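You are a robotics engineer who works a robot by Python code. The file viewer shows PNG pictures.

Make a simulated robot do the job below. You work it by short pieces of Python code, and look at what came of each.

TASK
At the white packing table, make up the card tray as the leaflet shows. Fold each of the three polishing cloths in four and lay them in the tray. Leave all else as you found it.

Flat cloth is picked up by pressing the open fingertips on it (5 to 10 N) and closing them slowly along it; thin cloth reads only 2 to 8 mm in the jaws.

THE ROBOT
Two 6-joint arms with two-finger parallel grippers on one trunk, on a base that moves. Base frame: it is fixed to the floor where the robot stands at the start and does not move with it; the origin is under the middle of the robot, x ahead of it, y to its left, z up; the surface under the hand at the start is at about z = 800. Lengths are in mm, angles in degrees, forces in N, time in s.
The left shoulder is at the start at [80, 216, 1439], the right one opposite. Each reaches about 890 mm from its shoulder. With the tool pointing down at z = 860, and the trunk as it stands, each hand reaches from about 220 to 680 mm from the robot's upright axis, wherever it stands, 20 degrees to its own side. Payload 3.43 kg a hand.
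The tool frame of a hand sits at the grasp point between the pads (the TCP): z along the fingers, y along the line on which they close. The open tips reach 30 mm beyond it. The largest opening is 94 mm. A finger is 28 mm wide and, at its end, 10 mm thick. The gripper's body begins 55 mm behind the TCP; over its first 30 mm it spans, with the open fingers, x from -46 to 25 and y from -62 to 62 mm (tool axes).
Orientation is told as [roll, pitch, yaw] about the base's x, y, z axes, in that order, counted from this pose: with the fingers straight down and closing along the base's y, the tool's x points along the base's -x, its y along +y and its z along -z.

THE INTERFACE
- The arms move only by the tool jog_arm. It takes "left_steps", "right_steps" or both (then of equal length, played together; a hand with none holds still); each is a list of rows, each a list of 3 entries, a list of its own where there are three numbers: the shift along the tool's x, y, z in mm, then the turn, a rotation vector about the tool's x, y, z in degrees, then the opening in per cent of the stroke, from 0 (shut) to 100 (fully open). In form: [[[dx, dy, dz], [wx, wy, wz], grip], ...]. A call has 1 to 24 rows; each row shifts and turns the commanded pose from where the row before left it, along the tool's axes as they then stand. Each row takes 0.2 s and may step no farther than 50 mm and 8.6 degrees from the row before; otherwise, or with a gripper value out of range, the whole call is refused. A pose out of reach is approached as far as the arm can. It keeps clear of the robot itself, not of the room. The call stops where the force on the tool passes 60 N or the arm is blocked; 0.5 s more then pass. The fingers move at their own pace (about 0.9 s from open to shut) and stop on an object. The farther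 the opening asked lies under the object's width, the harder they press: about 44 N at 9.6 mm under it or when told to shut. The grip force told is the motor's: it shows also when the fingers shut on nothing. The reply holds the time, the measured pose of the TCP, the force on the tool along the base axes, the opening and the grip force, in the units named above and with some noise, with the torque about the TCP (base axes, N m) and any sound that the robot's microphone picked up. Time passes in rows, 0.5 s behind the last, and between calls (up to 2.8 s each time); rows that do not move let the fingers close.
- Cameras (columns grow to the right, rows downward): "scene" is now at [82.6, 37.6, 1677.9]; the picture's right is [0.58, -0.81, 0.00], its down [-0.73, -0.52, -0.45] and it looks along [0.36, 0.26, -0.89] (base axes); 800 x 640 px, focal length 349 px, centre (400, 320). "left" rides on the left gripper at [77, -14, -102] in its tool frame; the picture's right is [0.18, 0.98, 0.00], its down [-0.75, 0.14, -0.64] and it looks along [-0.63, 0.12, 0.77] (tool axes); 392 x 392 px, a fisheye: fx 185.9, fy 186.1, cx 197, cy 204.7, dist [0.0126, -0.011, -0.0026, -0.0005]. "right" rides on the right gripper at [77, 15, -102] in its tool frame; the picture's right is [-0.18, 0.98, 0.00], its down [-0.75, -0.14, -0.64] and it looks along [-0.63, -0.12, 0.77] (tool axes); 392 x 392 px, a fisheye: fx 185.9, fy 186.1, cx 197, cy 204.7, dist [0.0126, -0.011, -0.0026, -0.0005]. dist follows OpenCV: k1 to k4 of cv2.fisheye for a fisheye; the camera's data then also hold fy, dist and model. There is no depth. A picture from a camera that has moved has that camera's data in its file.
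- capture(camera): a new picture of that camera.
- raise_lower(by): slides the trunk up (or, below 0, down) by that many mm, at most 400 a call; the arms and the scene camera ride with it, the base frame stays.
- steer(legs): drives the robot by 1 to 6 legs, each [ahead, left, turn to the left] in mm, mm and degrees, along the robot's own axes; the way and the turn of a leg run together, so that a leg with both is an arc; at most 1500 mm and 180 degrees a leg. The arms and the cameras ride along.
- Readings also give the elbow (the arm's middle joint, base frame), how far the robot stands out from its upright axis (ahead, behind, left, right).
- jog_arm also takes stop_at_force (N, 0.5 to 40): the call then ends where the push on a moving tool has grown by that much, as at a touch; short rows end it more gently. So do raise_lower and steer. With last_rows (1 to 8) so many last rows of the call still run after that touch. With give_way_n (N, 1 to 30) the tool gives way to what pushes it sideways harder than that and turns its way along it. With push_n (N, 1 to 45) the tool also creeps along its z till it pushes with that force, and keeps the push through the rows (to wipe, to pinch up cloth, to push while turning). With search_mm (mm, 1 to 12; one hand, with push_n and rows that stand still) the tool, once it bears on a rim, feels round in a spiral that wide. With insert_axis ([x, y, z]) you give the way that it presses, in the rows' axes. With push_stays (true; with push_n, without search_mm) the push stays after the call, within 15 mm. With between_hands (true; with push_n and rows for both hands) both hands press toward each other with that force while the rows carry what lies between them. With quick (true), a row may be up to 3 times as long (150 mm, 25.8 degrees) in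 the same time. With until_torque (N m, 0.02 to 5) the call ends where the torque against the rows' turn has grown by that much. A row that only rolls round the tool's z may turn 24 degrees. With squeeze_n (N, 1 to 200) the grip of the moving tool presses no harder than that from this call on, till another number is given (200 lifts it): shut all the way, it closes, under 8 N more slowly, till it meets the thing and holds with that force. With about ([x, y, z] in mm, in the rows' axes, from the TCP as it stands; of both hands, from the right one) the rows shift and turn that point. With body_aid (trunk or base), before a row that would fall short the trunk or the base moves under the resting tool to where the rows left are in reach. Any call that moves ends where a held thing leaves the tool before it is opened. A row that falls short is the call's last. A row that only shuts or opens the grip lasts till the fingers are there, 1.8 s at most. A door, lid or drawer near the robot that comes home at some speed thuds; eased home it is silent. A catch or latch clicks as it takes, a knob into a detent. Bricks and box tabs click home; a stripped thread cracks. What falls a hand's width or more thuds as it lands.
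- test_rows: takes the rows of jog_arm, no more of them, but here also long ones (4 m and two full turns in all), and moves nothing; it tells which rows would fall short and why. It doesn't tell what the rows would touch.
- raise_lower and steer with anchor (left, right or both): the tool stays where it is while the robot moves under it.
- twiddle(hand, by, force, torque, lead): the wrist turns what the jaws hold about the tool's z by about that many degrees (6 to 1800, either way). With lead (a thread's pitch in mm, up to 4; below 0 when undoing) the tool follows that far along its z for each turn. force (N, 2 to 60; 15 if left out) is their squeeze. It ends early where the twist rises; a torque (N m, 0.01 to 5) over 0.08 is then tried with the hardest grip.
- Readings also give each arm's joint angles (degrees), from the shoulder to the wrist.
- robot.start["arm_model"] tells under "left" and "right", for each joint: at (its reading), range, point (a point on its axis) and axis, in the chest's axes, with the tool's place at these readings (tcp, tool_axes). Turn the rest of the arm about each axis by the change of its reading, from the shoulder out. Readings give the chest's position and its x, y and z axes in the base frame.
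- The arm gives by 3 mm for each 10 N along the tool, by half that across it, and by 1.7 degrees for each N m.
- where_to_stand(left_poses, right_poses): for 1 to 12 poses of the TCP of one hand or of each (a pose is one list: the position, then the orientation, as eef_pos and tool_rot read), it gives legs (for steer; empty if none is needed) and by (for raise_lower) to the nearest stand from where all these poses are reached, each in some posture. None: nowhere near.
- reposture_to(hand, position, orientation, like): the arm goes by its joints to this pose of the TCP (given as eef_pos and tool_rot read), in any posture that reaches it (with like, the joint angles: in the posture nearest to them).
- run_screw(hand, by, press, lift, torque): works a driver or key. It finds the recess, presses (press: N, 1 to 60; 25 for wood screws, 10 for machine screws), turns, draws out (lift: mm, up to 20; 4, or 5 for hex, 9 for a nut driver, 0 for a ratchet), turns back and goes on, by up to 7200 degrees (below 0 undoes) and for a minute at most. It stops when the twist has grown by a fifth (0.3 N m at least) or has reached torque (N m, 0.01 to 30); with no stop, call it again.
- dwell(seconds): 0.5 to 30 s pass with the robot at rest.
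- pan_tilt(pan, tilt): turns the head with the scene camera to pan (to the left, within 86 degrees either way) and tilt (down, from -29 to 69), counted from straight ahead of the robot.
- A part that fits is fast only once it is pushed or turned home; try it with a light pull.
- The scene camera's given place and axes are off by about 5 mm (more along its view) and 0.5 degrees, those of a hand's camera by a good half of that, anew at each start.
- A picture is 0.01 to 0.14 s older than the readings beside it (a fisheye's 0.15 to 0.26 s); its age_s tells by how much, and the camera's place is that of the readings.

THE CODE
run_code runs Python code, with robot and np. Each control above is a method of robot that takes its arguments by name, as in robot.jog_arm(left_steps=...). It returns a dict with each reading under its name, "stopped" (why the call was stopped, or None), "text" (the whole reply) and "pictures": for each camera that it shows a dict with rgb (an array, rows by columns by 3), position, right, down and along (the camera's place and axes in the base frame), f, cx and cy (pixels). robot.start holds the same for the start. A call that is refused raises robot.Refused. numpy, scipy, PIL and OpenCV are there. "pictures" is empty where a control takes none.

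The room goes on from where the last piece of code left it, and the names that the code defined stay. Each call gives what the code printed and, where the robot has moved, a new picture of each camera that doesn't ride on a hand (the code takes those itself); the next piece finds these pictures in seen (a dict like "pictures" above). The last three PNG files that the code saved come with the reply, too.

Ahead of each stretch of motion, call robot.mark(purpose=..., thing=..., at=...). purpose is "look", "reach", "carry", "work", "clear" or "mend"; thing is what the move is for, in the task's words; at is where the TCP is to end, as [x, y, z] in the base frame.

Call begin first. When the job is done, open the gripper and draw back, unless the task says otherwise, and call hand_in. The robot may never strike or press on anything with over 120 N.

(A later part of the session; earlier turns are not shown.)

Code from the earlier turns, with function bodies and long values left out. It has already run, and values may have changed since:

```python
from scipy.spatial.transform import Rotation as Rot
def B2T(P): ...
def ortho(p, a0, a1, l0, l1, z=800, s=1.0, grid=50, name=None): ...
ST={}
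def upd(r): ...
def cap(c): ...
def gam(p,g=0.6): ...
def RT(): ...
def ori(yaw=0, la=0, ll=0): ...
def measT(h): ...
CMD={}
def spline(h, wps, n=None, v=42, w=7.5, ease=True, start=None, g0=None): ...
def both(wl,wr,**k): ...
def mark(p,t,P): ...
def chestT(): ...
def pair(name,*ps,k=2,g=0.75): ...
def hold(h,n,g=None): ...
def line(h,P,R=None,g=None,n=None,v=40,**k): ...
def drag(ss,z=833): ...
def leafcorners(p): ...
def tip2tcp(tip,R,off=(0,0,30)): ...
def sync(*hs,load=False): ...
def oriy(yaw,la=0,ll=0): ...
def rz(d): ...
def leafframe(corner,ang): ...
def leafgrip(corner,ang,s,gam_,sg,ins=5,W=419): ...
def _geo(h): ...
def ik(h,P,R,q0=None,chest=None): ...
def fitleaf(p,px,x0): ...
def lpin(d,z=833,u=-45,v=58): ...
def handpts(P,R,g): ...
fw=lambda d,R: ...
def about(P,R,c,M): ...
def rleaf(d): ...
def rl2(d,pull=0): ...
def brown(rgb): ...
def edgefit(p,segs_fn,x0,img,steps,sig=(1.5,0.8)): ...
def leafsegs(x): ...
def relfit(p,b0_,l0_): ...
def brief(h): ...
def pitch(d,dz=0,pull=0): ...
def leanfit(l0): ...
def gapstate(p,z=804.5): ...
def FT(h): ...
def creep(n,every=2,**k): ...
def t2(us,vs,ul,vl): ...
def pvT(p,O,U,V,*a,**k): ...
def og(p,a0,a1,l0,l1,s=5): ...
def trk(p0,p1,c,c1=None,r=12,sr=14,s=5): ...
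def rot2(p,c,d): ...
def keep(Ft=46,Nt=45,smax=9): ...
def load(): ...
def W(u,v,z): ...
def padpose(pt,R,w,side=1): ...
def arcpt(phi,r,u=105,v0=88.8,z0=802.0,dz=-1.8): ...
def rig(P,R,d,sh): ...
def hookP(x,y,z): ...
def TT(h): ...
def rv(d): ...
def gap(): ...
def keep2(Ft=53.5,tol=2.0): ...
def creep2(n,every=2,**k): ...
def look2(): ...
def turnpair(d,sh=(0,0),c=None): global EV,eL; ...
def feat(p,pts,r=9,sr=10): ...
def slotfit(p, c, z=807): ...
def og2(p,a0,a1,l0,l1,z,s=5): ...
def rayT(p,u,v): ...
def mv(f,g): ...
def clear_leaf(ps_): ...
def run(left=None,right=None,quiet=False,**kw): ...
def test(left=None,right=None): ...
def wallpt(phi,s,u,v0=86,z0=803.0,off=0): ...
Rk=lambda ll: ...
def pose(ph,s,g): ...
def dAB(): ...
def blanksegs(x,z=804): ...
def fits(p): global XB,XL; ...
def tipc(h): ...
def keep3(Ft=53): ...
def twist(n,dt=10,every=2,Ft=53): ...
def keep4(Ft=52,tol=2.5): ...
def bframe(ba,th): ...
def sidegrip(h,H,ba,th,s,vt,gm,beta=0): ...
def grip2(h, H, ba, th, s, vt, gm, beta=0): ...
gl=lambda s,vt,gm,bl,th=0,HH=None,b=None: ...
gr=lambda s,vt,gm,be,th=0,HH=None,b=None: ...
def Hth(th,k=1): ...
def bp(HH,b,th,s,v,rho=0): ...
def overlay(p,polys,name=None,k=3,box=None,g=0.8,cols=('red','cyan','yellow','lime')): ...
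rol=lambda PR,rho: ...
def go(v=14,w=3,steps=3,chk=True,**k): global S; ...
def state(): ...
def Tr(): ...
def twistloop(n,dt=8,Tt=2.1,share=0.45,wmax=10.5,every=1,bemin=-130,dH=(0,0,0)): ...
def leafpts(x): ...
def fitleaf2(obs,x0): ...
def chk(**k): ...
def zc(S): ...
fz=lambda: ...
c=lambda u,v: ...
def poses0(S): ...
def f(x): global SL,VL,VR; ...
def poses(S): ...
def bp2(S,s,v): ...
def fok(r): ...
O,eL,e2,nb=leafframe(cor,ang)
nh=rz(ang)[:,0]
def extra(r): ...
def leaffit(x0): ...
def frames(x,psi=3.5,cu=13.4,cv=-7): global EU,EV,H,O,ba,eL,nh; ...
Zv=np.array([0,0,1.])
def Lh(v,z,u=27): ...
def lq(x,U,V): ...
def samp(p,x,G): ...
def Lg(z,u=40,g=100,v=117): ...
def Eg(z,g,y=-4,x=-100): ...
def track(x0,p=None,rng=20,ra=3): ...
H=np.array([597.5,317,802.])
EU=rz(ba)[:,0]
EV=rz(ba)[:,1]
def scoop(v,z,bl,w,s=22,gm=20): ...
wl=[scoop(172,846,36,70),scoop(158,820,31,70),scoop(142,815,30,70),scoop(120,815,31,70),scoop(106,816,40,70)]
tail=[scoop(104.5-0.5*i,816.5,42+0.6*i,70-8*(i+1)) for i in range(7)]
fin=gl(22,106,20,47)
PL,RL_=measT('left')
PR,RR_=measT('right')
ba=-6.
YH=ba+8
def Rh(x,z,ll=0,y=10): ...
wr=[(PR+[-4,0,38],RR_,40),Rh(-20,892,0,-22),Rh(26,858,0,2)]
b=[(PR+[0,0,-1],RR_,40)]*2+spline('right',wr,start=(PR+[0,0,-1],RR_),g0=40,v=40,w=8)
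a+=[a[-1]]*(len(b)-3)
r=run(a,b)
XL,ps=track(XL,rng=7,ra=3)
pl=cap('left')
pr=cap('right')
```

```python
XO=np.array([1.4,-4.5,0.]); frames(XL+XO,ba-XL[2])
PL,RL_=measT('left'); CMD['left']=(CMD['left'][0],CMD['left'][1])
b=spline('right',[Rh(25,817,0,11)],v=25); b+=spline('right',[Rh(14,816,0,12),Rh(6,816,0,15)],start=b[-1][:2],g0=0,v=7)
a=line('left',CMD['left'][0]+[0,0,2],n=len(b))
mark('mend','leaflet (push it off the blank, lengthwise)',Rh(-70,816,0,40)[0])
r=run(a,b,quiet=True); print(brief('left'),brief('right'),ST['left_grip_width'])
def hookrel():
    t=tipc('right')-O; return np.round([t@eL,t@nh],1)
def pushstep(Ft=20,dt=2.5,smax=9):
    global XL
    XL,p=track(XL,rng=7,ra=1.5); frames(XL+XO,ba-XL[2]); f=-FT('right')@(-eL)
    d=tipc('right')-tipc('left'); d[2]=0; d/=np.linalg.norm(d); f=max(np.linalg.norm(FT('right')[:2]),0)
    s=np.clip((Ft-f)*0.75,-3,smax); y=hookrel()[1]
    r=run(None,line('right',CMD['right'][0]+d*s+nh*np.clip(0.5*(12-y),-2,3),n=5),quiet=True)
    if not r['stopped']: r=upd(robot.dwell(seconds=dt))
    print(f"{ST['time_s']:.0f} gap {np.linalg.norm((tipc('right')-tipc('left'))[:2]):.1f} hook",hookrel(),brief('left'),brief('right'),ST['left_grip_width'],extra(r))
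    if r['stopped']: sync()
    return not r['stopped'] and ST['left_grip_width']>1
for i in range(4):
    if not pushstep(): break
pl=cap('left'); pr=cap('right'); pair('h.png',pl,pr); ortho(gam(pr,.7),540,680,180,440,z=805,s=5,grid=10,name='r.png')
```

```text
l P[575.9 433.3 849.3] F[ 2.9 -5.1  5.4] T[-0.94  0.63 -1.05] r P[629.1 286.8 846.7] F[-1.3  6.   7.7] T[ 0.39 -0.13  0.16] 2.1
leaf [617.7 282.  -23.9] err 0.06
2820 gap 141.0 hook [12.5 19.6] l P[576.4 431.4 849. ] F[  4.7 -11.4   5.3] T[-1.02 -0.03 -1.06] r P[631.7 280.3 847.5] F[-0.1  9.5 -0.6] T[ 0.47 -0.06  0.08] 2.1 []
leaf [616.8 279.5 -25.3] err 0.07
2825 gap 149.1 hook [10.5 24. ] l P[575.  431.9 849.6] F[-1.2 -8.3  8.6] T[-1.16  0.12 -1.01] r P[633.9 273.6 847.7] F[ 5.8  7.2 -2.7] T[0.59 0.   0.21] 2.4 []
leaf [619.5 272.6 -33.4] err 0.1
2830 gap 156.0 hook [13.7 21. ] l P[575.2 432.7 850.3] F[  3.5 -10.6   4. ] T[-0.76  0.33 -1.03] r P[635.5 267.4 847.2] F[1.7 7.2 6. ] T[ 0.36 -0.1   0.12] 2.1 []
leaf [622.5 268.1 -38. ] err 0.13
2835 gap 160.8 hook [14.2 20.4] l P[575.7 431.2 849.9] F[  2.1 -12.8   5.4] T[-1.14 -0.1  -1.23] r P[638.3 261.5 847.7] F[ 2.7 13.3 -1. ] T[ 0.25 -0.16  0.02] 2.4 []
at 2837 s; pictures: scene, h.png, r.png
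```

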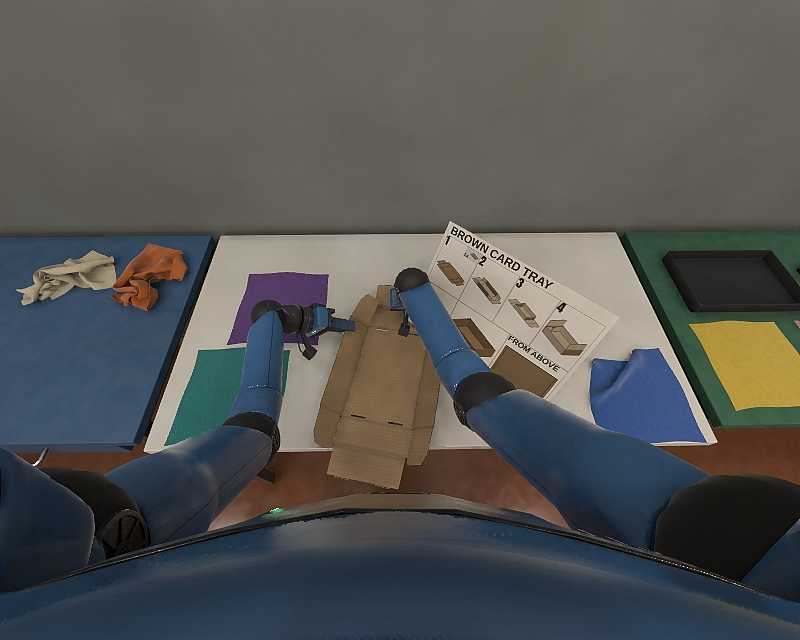

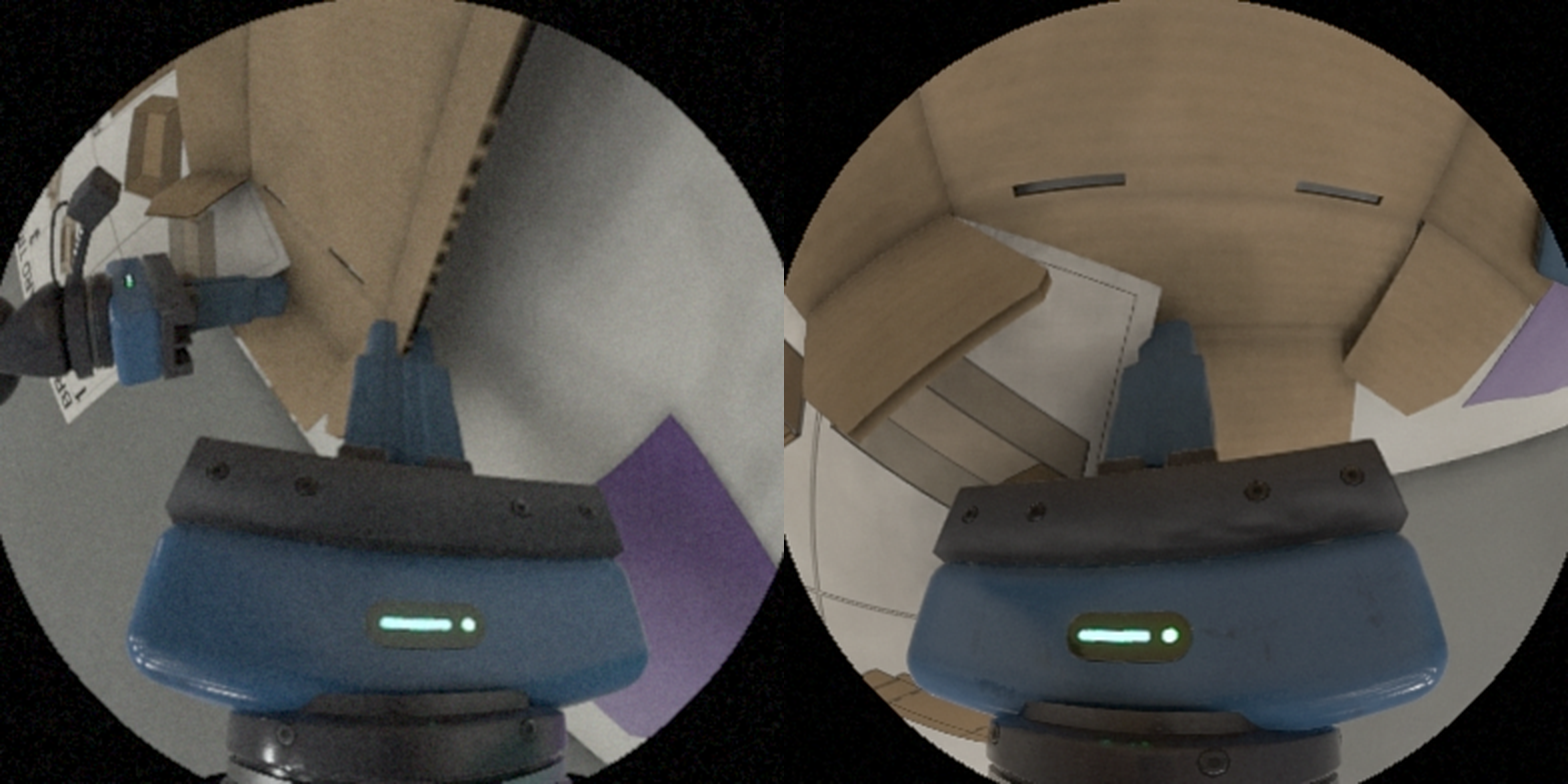

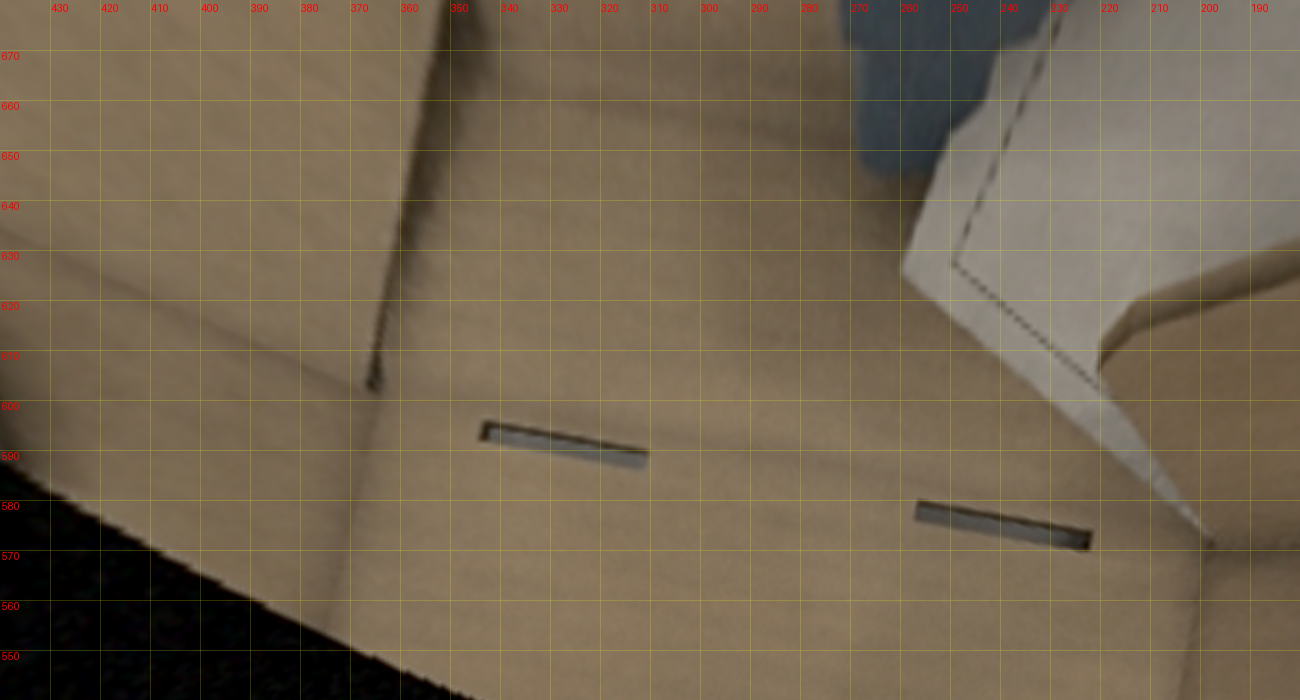

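```python
XL,ps=track(XL+[0,-3,-3]); frames(XL+XO,-10.3-XL[2])
def leafclear(P,R,g=0):
    Q=handpts(P,R,g)-O; nf=-np.cos(np.radians(31))*nh+np.sin(np.radians(31))*Zv
    return np.c_[Q@eL,(Q-Zv*804)@nf].round()
print(leafclear(*measT('right')).T, hookrel())
def Rh2(x,y,z=817,yw=45,la=28,ll=-6): R=rz(XL[2])@ori(yw,la,ll); return tip2tcp(O+eL*x+nh*y+Zv*z,R),R,0
P,R,_=Rh2(7,3); print(leafclear(P,R).T,P.round(),ik('right',P,R),handpts(P,R,0)[:,2].min())
hk=tipc('right')
for d in (20,40,55):
    P,R=about(*CMD['left'],hk,rz(d)); P=P+(P-hk)/np.linalg.norm(P-hk)*d*[1,1,0]; print(d,P.round(),ik('left',P,R))
pair('h.png',cap('left'),cap('right'))
```

```text
leaf [625.7 263.4 -41.4] err 0.15
[[  19.   33.    1.   15.  -20.  -27.   70.   63.  -65.  -73.   25.   17.
   -72.  -82.  -29.  -38.  -98. -108.  -54.  -64.]
 [ -16.   -4.   -4.    8.   -1.   20.   73.   94.   28.   49.  102.  123.
    82.  110.  118.  146.   98.  126.  134.  162.]] [16.8 14. ]
[[ 10.  24. -10.   4.   6.   9.  91.  94. -45. -42.  40.  43. -45. -41.
   -4.  -0. -74. -70. -33. -29.]
 [ -5.   1.   7.  13.  38.  64.  77. 103.  68.  93. 106. 132. 118. 152.
  137. 171. 135. 169. 153. 187.]] [625. 274. 843.] (array([-30.19929149,  50.68823328,   0.        ,  12.49047108,
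       -32.11332985, -63.48364944,  40.78794666]), np.float64(8.556696969186191)) 809.3316086367302
20 [509. 416. 849.] (array([  6.23469842,  -2.50040749,   0.        ,  89.26073813,
        44.42345528, -62.11669639,   3.27358789]), np.float64(0.0))
40 [447. 368. 849.] (array([-12.70124136, -16.71251938,   0.        , 102.39483602,
        19.28457196, -39.50311306,  45.28470164]), np.float64(0.0))
55 [412. 316. 849.] (array([-37.25568966, -17.72988353,   0.        , 103.18036071,
       -26.51655441, -42.09770891, 107.34254141]), np.float64(0.0))
at 2840 s; pictures: h.png
```

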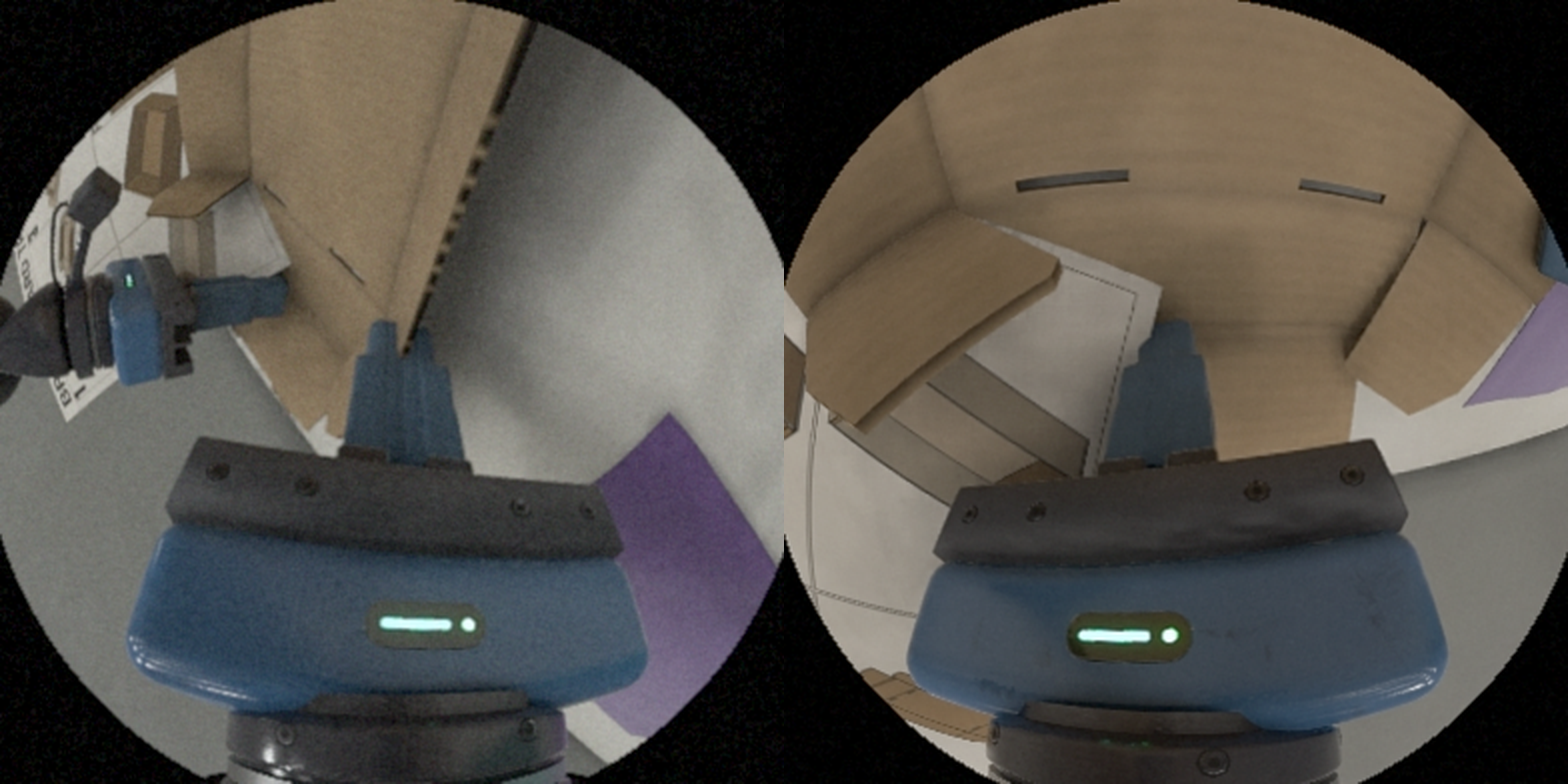

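```python
GOAL=np.array([603,240.]); LT=-35.
def twiststep(Ft=21,dt=1.5,smax=9):
    global XL
    XL,p=track(XL,rng=7,ra=3); frames(XL+XO,0)
    Pc,Rc=CMD['right']; HK=Pc+30*Rc[:,2]; tl=CMD['left'][0]+30*CMD['left'][1][:,2]
    d=tl-HK; d[2]=0; d/=np.linalg.norm(d); f=0.5*(FT('right')@d-FT('left')@d)
    s=np.clip((Ft-f)*0.75,-3,smax); th=np.clip(LT-XL[2],-1,5)
    T=np.r_[GOAL-HK[:2],0]; T*=min(1,8/max(np.linalg.norm(T),1e-6))
    P,R=about(*CMD['left'],HK,rz(th)); P=P+T+rz(th)@d*s
    Rt=rz(XL[2]+th)@ori(45,22,-2); dr=Rot.from_matrix(Rt@Rc.T).as_rotvec(degrees=True); dr*=min(1,7/max(np.linalg.norm(dr),1e-6)); R2=rv(dr)@Rc
    wd=(nh+eL)/np.sqrt(2); e=(tipc('right')-O-nh*10)@wd; HK2=HK+T+wd*np.clip(-0.5*(e-2),-4,2)
    a,b=both([(P,R,0)],[(tip2tcp(HK2,R2),R2,0)],v=5,w=1.5)
    r=run(a,b,quiet=True); XL=XL+[T[0],T[1],th*0.5]
    if not r['stopped']: r=upd(robot.dwell(seconds=dt))
    print(f"{ST['time_s']:.0f} f {f:.0f} e {e:.0f} gap {np.linalg.norm((tipc('right')-tipc('left'))[:2]):.1f}",brief('left'),brief('right'),ST['left_grip_width'],extra(r))
    if r['stopped']: sync()
    return not r['stopped'] and ST['left_grip_width']>1
mark('mend','card blank (turn it out of the leaflet stand)',(420,320,849))
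for i in range(5):
    if not twiststep(): break
pl=cap('left'); pr=cap('right'); pair('h.png',pl,pr); ortho(gam(pr,.7),500,660,150,410,z=805,s=5,grid=10,name='r.png')
```

```text
leaf [625.6 263.2 -41.8] err 0.15
2845 f 12 e 15 gap 168.6 l P[549.7 428.4 850.5] F[  2.3 -10.7   5.5] T[-1.01  0.15 -1.53] r P[628.7 260.8 849.7] F[3.2 8.9 1.6] T[ 0.24 -0.2  -0.06] 2.4 []
leaf [614.4 261.5 -39.8] err 0.16
2849 f 9 e 16 gap 175.4 l P[523.1 424.8 850.1] F[  3.3 -13.1   3.5] T[-0.98  0.11 -1.78] r P[618.  261.  850.7] F[ 2.4 10.3  6.5] T[ 0.26 -0.08  0.11] 2.8 []
leaf [598.5 261.1 -37.4] err 0.16
2853 f 10 e 20 gap 180.8 l P[504.2 423.7 850.1] F[  2.8 -13.7   2.9] T[-0.91  0.03 -1.79] r P[607.5 260.3 850.7] F[ 4.9 12.   6.6] T[0.3  0.03 0.07] 2.8 []
leaf [584.4 261.8 -35.9] err 0.16
2857 f 11 e 23 gap 184.3 l P[491.  424.  849.3] F[  5.9 -17.6   0.4] T[-1.07  0.14 -1.93] r P[596.1 257.5 851.4] F[ 1.7 16.8  7.6] T[ 0.21  0.02 -0.04] 3.1 []
leaf [572.2 260.2 -36.5] err 0.19
2861 f 16 e 23 gap 186.4 l P[484.5 422.7 849.5] F[  3.8 -16.8   2.1] T[-1.08 -0.02 -1.77] r P[592.3 255.5 851. ] F[ 2.4 17.6  8.9] T[0.11 0.01 0.02] 3.5 []
at 2862 s; pictures: scene, h.png, r.png
```

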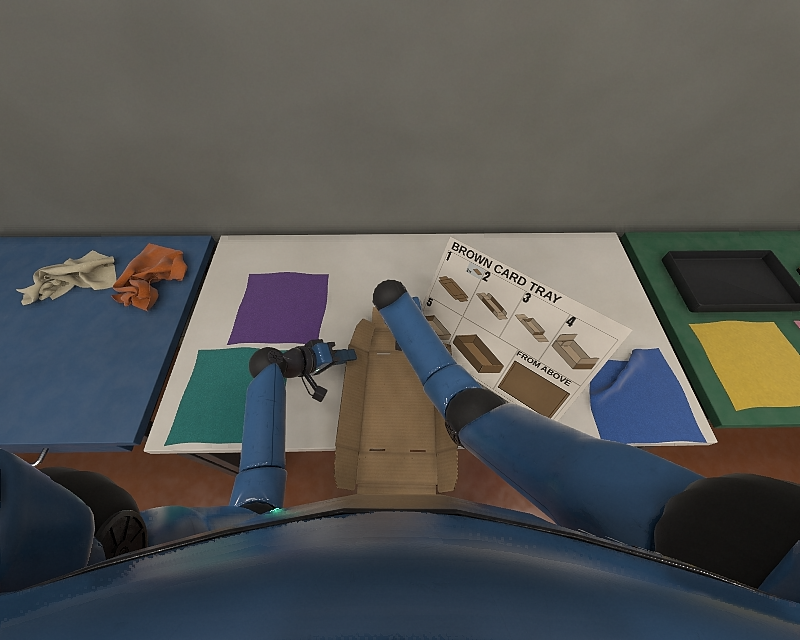

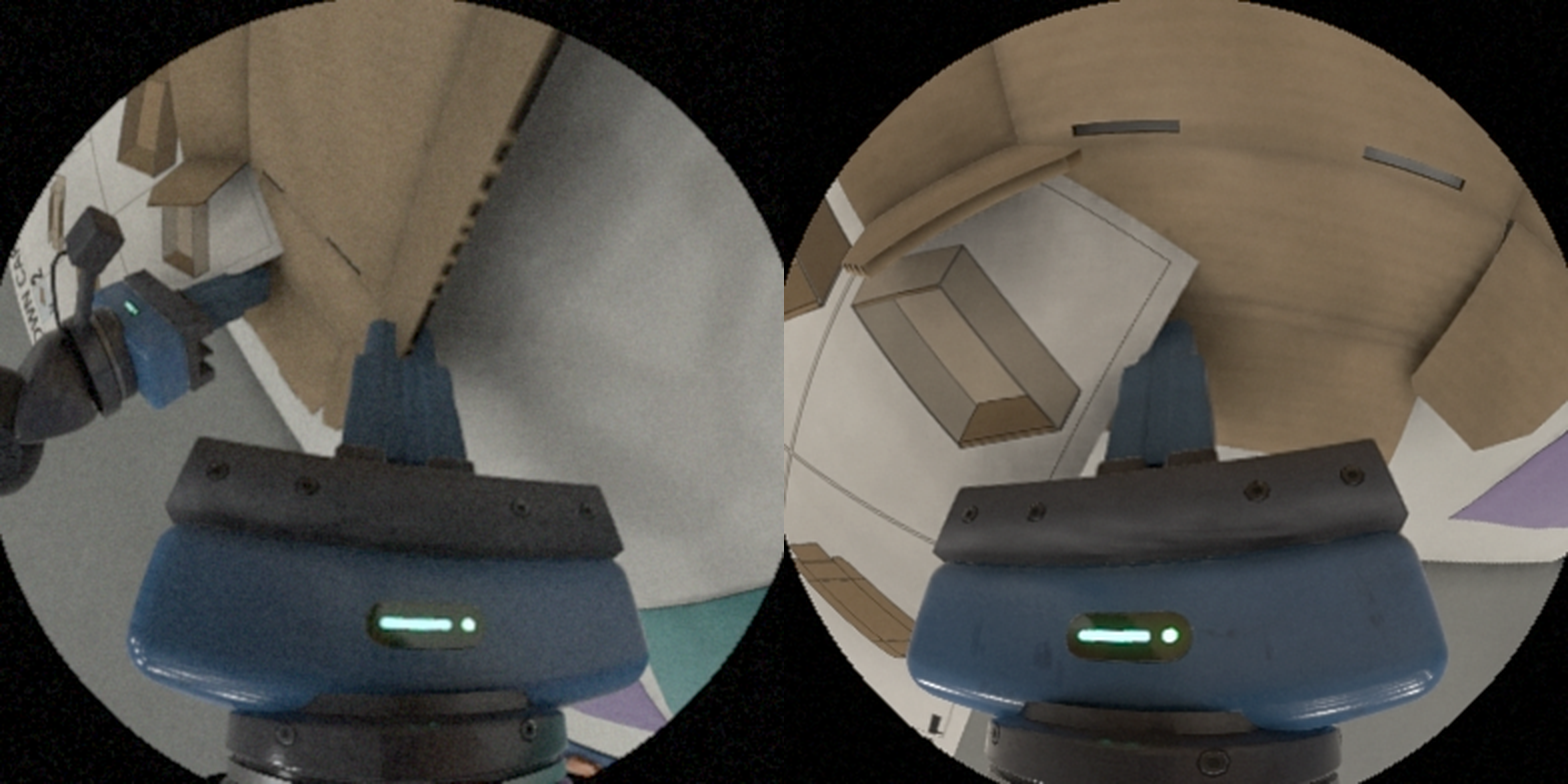

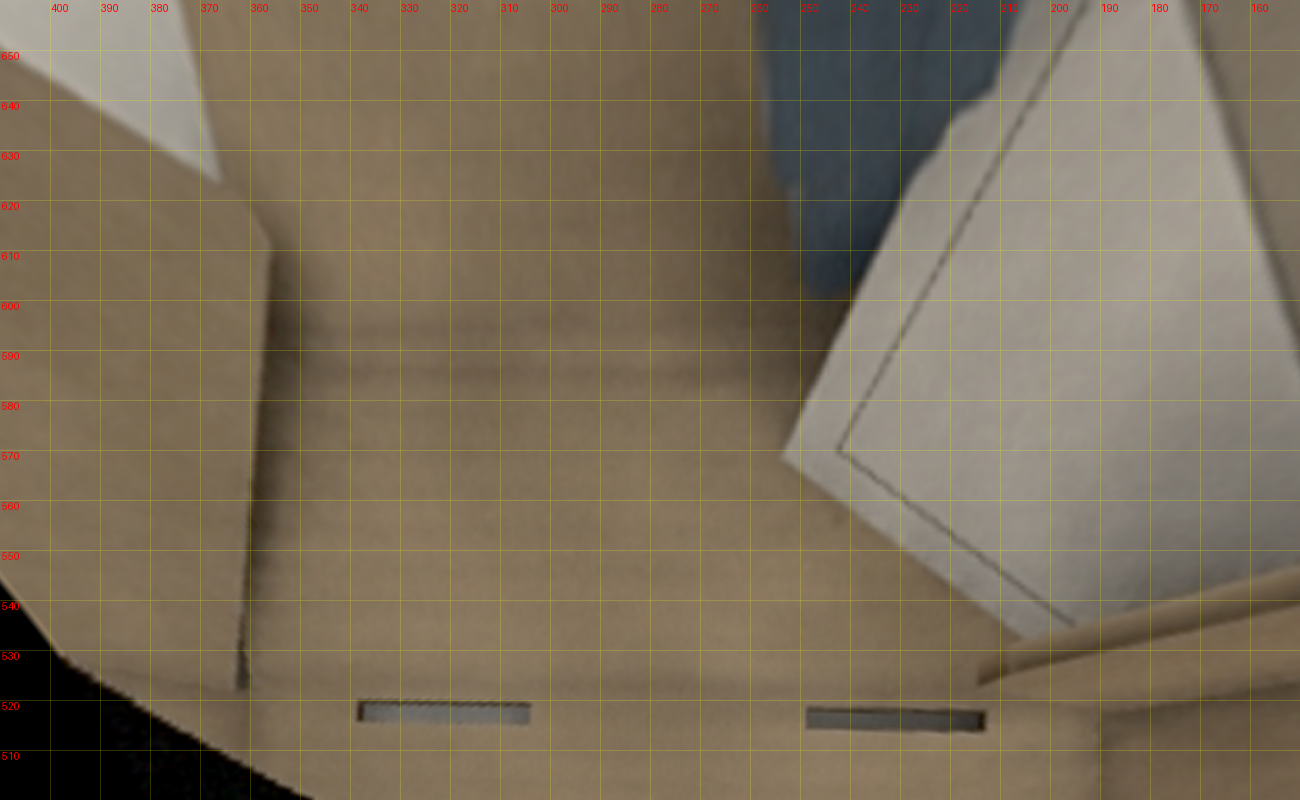

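```python
XL,p=track(XL,rng=7,ra=3); frames(XL+XO,0)
def Rh3(x,y,z=815,yw=20,la=14): R=rz(XL[2])@ori(yw,la,0); return tip2tcp(O+eL*x+nh*y+Zv*z,R),R,0
print(hookrel())
PL,RL_=measT('left'); HK=tipc('right')
wr=[Rh3(24,26,823,42,20),Rh3(22,-6,822,32,16),Rh3(4,-17,817,22,14),Rh3(-11,-14)]
wl=[(PL+[1,-1,0],RL_,0)]
a,b=both(wl,wr,v=14,w=4)
assert test(a,b)
mark('mend','leaflet (push on its face near the corner)',wr[-1][0])
r=run(a,b)
GOAL=np.array([590,250.]); LT=-36.
def twiststep(Ft=20,dt=1.5,smax=9):
    global XL
    XL,p=track(XL,rng=7,ra=3); frames(XL+XO,0)
    Pc,Rc=CMD['right']; HK=Pc+30*Rc[:,2]; tl=CMD['left'][0]+30*CMD['left'][1][:,2]
    d=tl-HK; d[2]=0; d/=np.linalg.norm(d); f=0.5*(FT('right')@d-FT('left')@d)
    s=np.clip((Ft-f)*0.75,-3,smax); th=np.clip(LT-XL[2],-1,5)
    T=np.r_[GOAL-HK[:2],0]; T*=min(1,8/max(np.linalg.norm(T),1e-6))
    P,R=about(*CMD['left'],HK,rz(th)); P=P+T+rz(th)@d*s
    x,y=hookrel(); HK2=HK+T+eL*np.clip(0.4*(-12-x),-3,3)
    a,b=both([(P,R,0)],[(tip2tcp(HK2,Rc),Rc,0)],v=5,w=1.5)
    r=run(a,b,quiet=True); XL=XL+[T[0],T[1],th*0.5]
    if not r['stopped']: r=upd(robot.dwell(seconds=dt))
    print(f"{ST['time_s']:.0f} f {f:.0f} xy {x:.0f} {y:.0f} gap {np.linalg.norm((tipc('right')-tipc('left'))[:2]):.1f}",brief('left'),brief('right'),ST['left_grip_width'],extra(r))
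    if r['stopped']: sync()
    return not r['stopped'] and ST['left_grip_width']>1
mark('mend','card blank (turn it out of the leaflet stand)',(420,320,849))
for i in range(4):
    if not twiststep(): break
pl=cap('left'); pr=cap('right'); pair('h.png',pl,pr); ortho(gam(pr,.7),500,660,150,410,z=805,s=5,grid=10,name='r.png')
```

```text
leaf [567.8 258.3 -37.3] err 0.2
[15.1 28.6]
left P [486.4 422.9 852.7] cmd-meas [-0.9 -1.2 -3.2] z [ 0.42 -0.66 -0.62] F [2.5 3.7 7.3] w 2.1 gf 43.6 J [10.6, -3.0, 0.0, 89.3, 50.3, -70.4, -6.9]
right P [546.3 257.8 844.2] cmd-meas [-0.7  0.2 -0.1] z [ 0.19 -0.15 -0.97] F [ 0.1 -1.3  0.2] w 0.0 gf 34.4 J [-27.2, 22.2, 0.0, 67.7, -12.8, -83.9, 44.8]
leaf [575.6 258.7 -37.1] err 0.19
2872 f -2 xy -16 -19 gap 163.3 l P[486.9 426.9 852. ] F[ 3.1 -4.2  5.2] T[-0.39 -0.16 -0.36] r P[554.8 259.9 846. ] F[-0.3  1.5  1.3] T[ 0.19  0.09 -0.03] 2.1 []
leaf [579.9 263.4 -37.4] err 0.19
2876 f 3 xy -15 -14 gap 165.8 l P[489.  430.3 851.1] F[  7.2 -10.3   2.7] T[-0.81 -0.52 -0.19] r P[563.1 263.  846.5] F[-4.1  8.   4.5] T[0.47 0.14 0.28] 2.1 []
leaf [589.2 266.7 -37.6] err 0.18
2879 f 11 xy -16 -15 gap 168.8 l P[489.4 431.4 850.7] F[  9.4 -13.4   0.9] T[-0.79 -0.33 -0.26] r P[570.9 264.  846.7] F[-7.4 11.2  4.9] T[ 0.33 -0.18  0.22] 2.1 []
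leaf [596.3 268.9 -37.9] err 0.18
2882 f 15 xy -16 -14 gap 175.3 l P[490.1 431.9 851.2] F[12.  -8.3  1.8] T[-0.44 -0.33  0.24] r P[577.9 260.9 847.5] F[-11.5   6.6   8.1] T[0.22 0.11 0.11] 2.1 []
at 2884 s; pictures: scene, h.png, r.png
```

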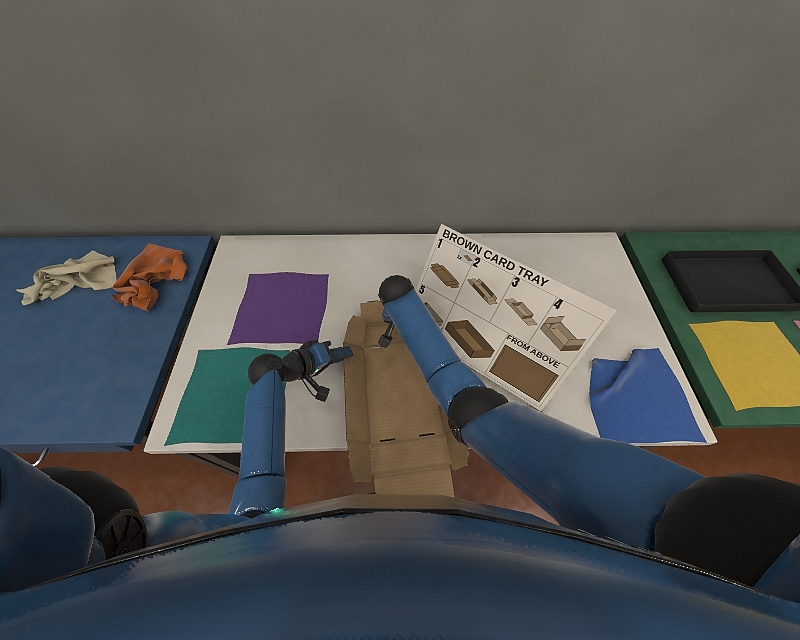

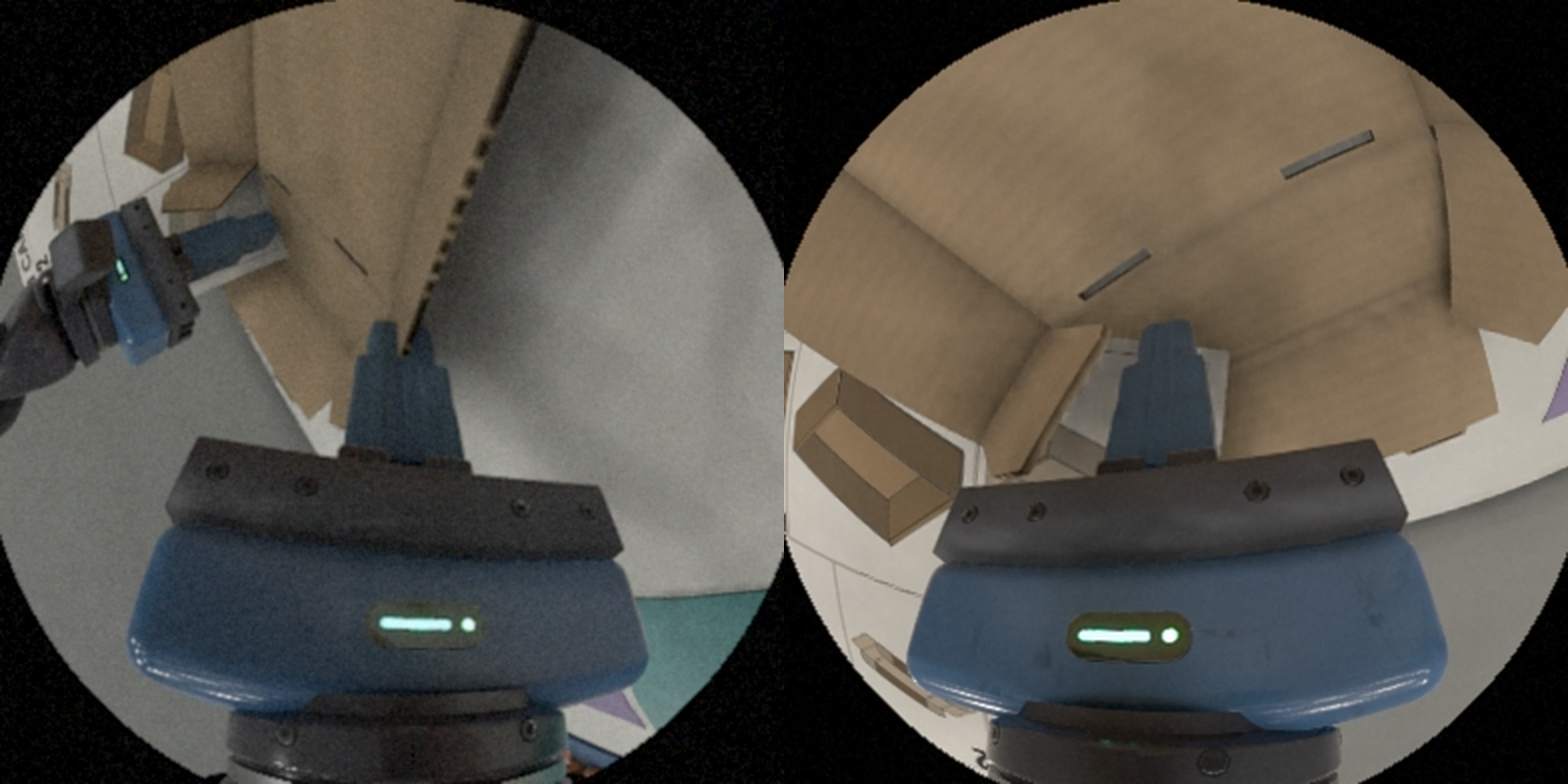

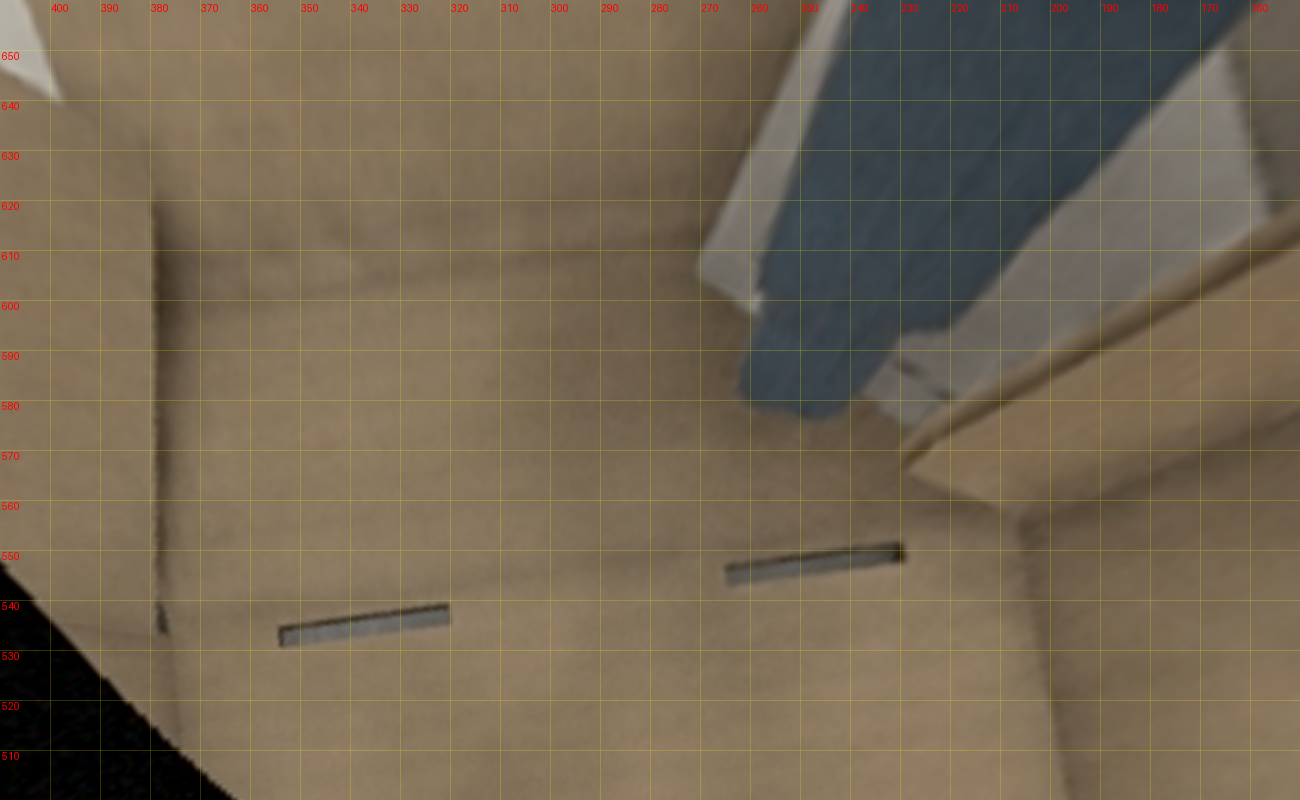

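```python
for i in range(8):
    if not twiststep(Ft=24,dt=2.5): break
pl=cap('left'); pr=cap('right'); pair('h.png',pl,pr); ortho(gam(pr,.7),500,660,150,410,z=805,s=5,grid=10,name='r.png')
```

```text
leaf [608.8 275.6 -36.4] err 0.15
2888 f 12 xy -27 -13 gap 180.0 l P[489.  435.5 850.4] F[ 17.4 -12.6  -1.9] T[-0.66 -0.49  0.41] r P[582.3 262.  848.5] F[-15.7   9.3  11. ] T[0.3  0.18 0.05] 2.1 []
leaf [612.3 281.1 -36.7] err 0.15
2893 f 18 xy -30 -10 gap 183.9 l P[482.6 436.2 850.1] F[ 16.2 -10.8  -2.2] T[-0.64 -0.32  0.46] r P[582.4 261.9 848.3] F[-15.4   9.1   9.5] T[0.23 0.08 0.03] 2.1 []
leaf [615.4 286.9 -35.7] err 0.14
2897 f 17 xy -37 -9 gap 187.3 l P[478.8 438.4 849.5] F[ 16.6 -12.3  -4.9] T[-0.57 -0.34  0.49] r P[582.2 262.3 848.4] F[-16.4  10.6  10.4] T[0.27 0.16 0.11] 1.8 []
leaf [616.6 291.4 -35.6] err 0.13
2900 f 18 xy -41 -8 gap 188.4 l P[477.7 440.1 849.3] F[ 18.9 -13.   -5.3] T[-0.77 -0.38  0.38] r P[581.7 263.  848.9] F[-17.3  10.9  11.1] T[0.23 0.16 0.09] 1.8 []
leaf [616.5 293.4 -35.4] err 0.13
2903 f 20 xy -42 -8 gap 190.1 l P[476.5 442.2 849.2] F[ 20.7 -14.4  -5.5] T[-0.68 -0.26  0.74] r P[581.2 263.5 849.2] F[-19.3  11.8  12.3] T[0.41 0.15 0.02] 1.8 []
leaf [615.7 296.4 -34.9] err 0.13
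2906 f 22 xy -44 -6 gap 190.7 l P[476.6 443.1 849. ] F[ 19.4 -14.9  -4.8] T[-0.73 -0.08  0.72] r P[581.1 263.4 849.2] F[-19.   11.7  12. ] T[0.42 0.15 0.02] 1.8 []
leaf [616.5 296.7 -35. ] err 0.13
2909 f 21 xy -45 -7 gap 191.1 l P[476.7 443.7 849. ] F[ 20.1 -15.2  -3.9] T[-0.7   0.18  0.86] r P[581.1 263.4 849.2] F[-19.   11.7  12. ] T[0.42 0.16 0.03] 2.1 []
leaf [616. 297. -35.] err 0.13
2912 f 22 xy -45 -6 gap 192.1 l P[478.  445.6 849.2] F[ 19.1 -15.9  -3.7] T[-0.86  0.2   0.93] r P[581.2 263.3 849.2] F[-18.7  11.5  11.9] T[0.41 0.16 0.05] 2.4 []
at 2912 s; pictures: scene, h.png, r.png
```

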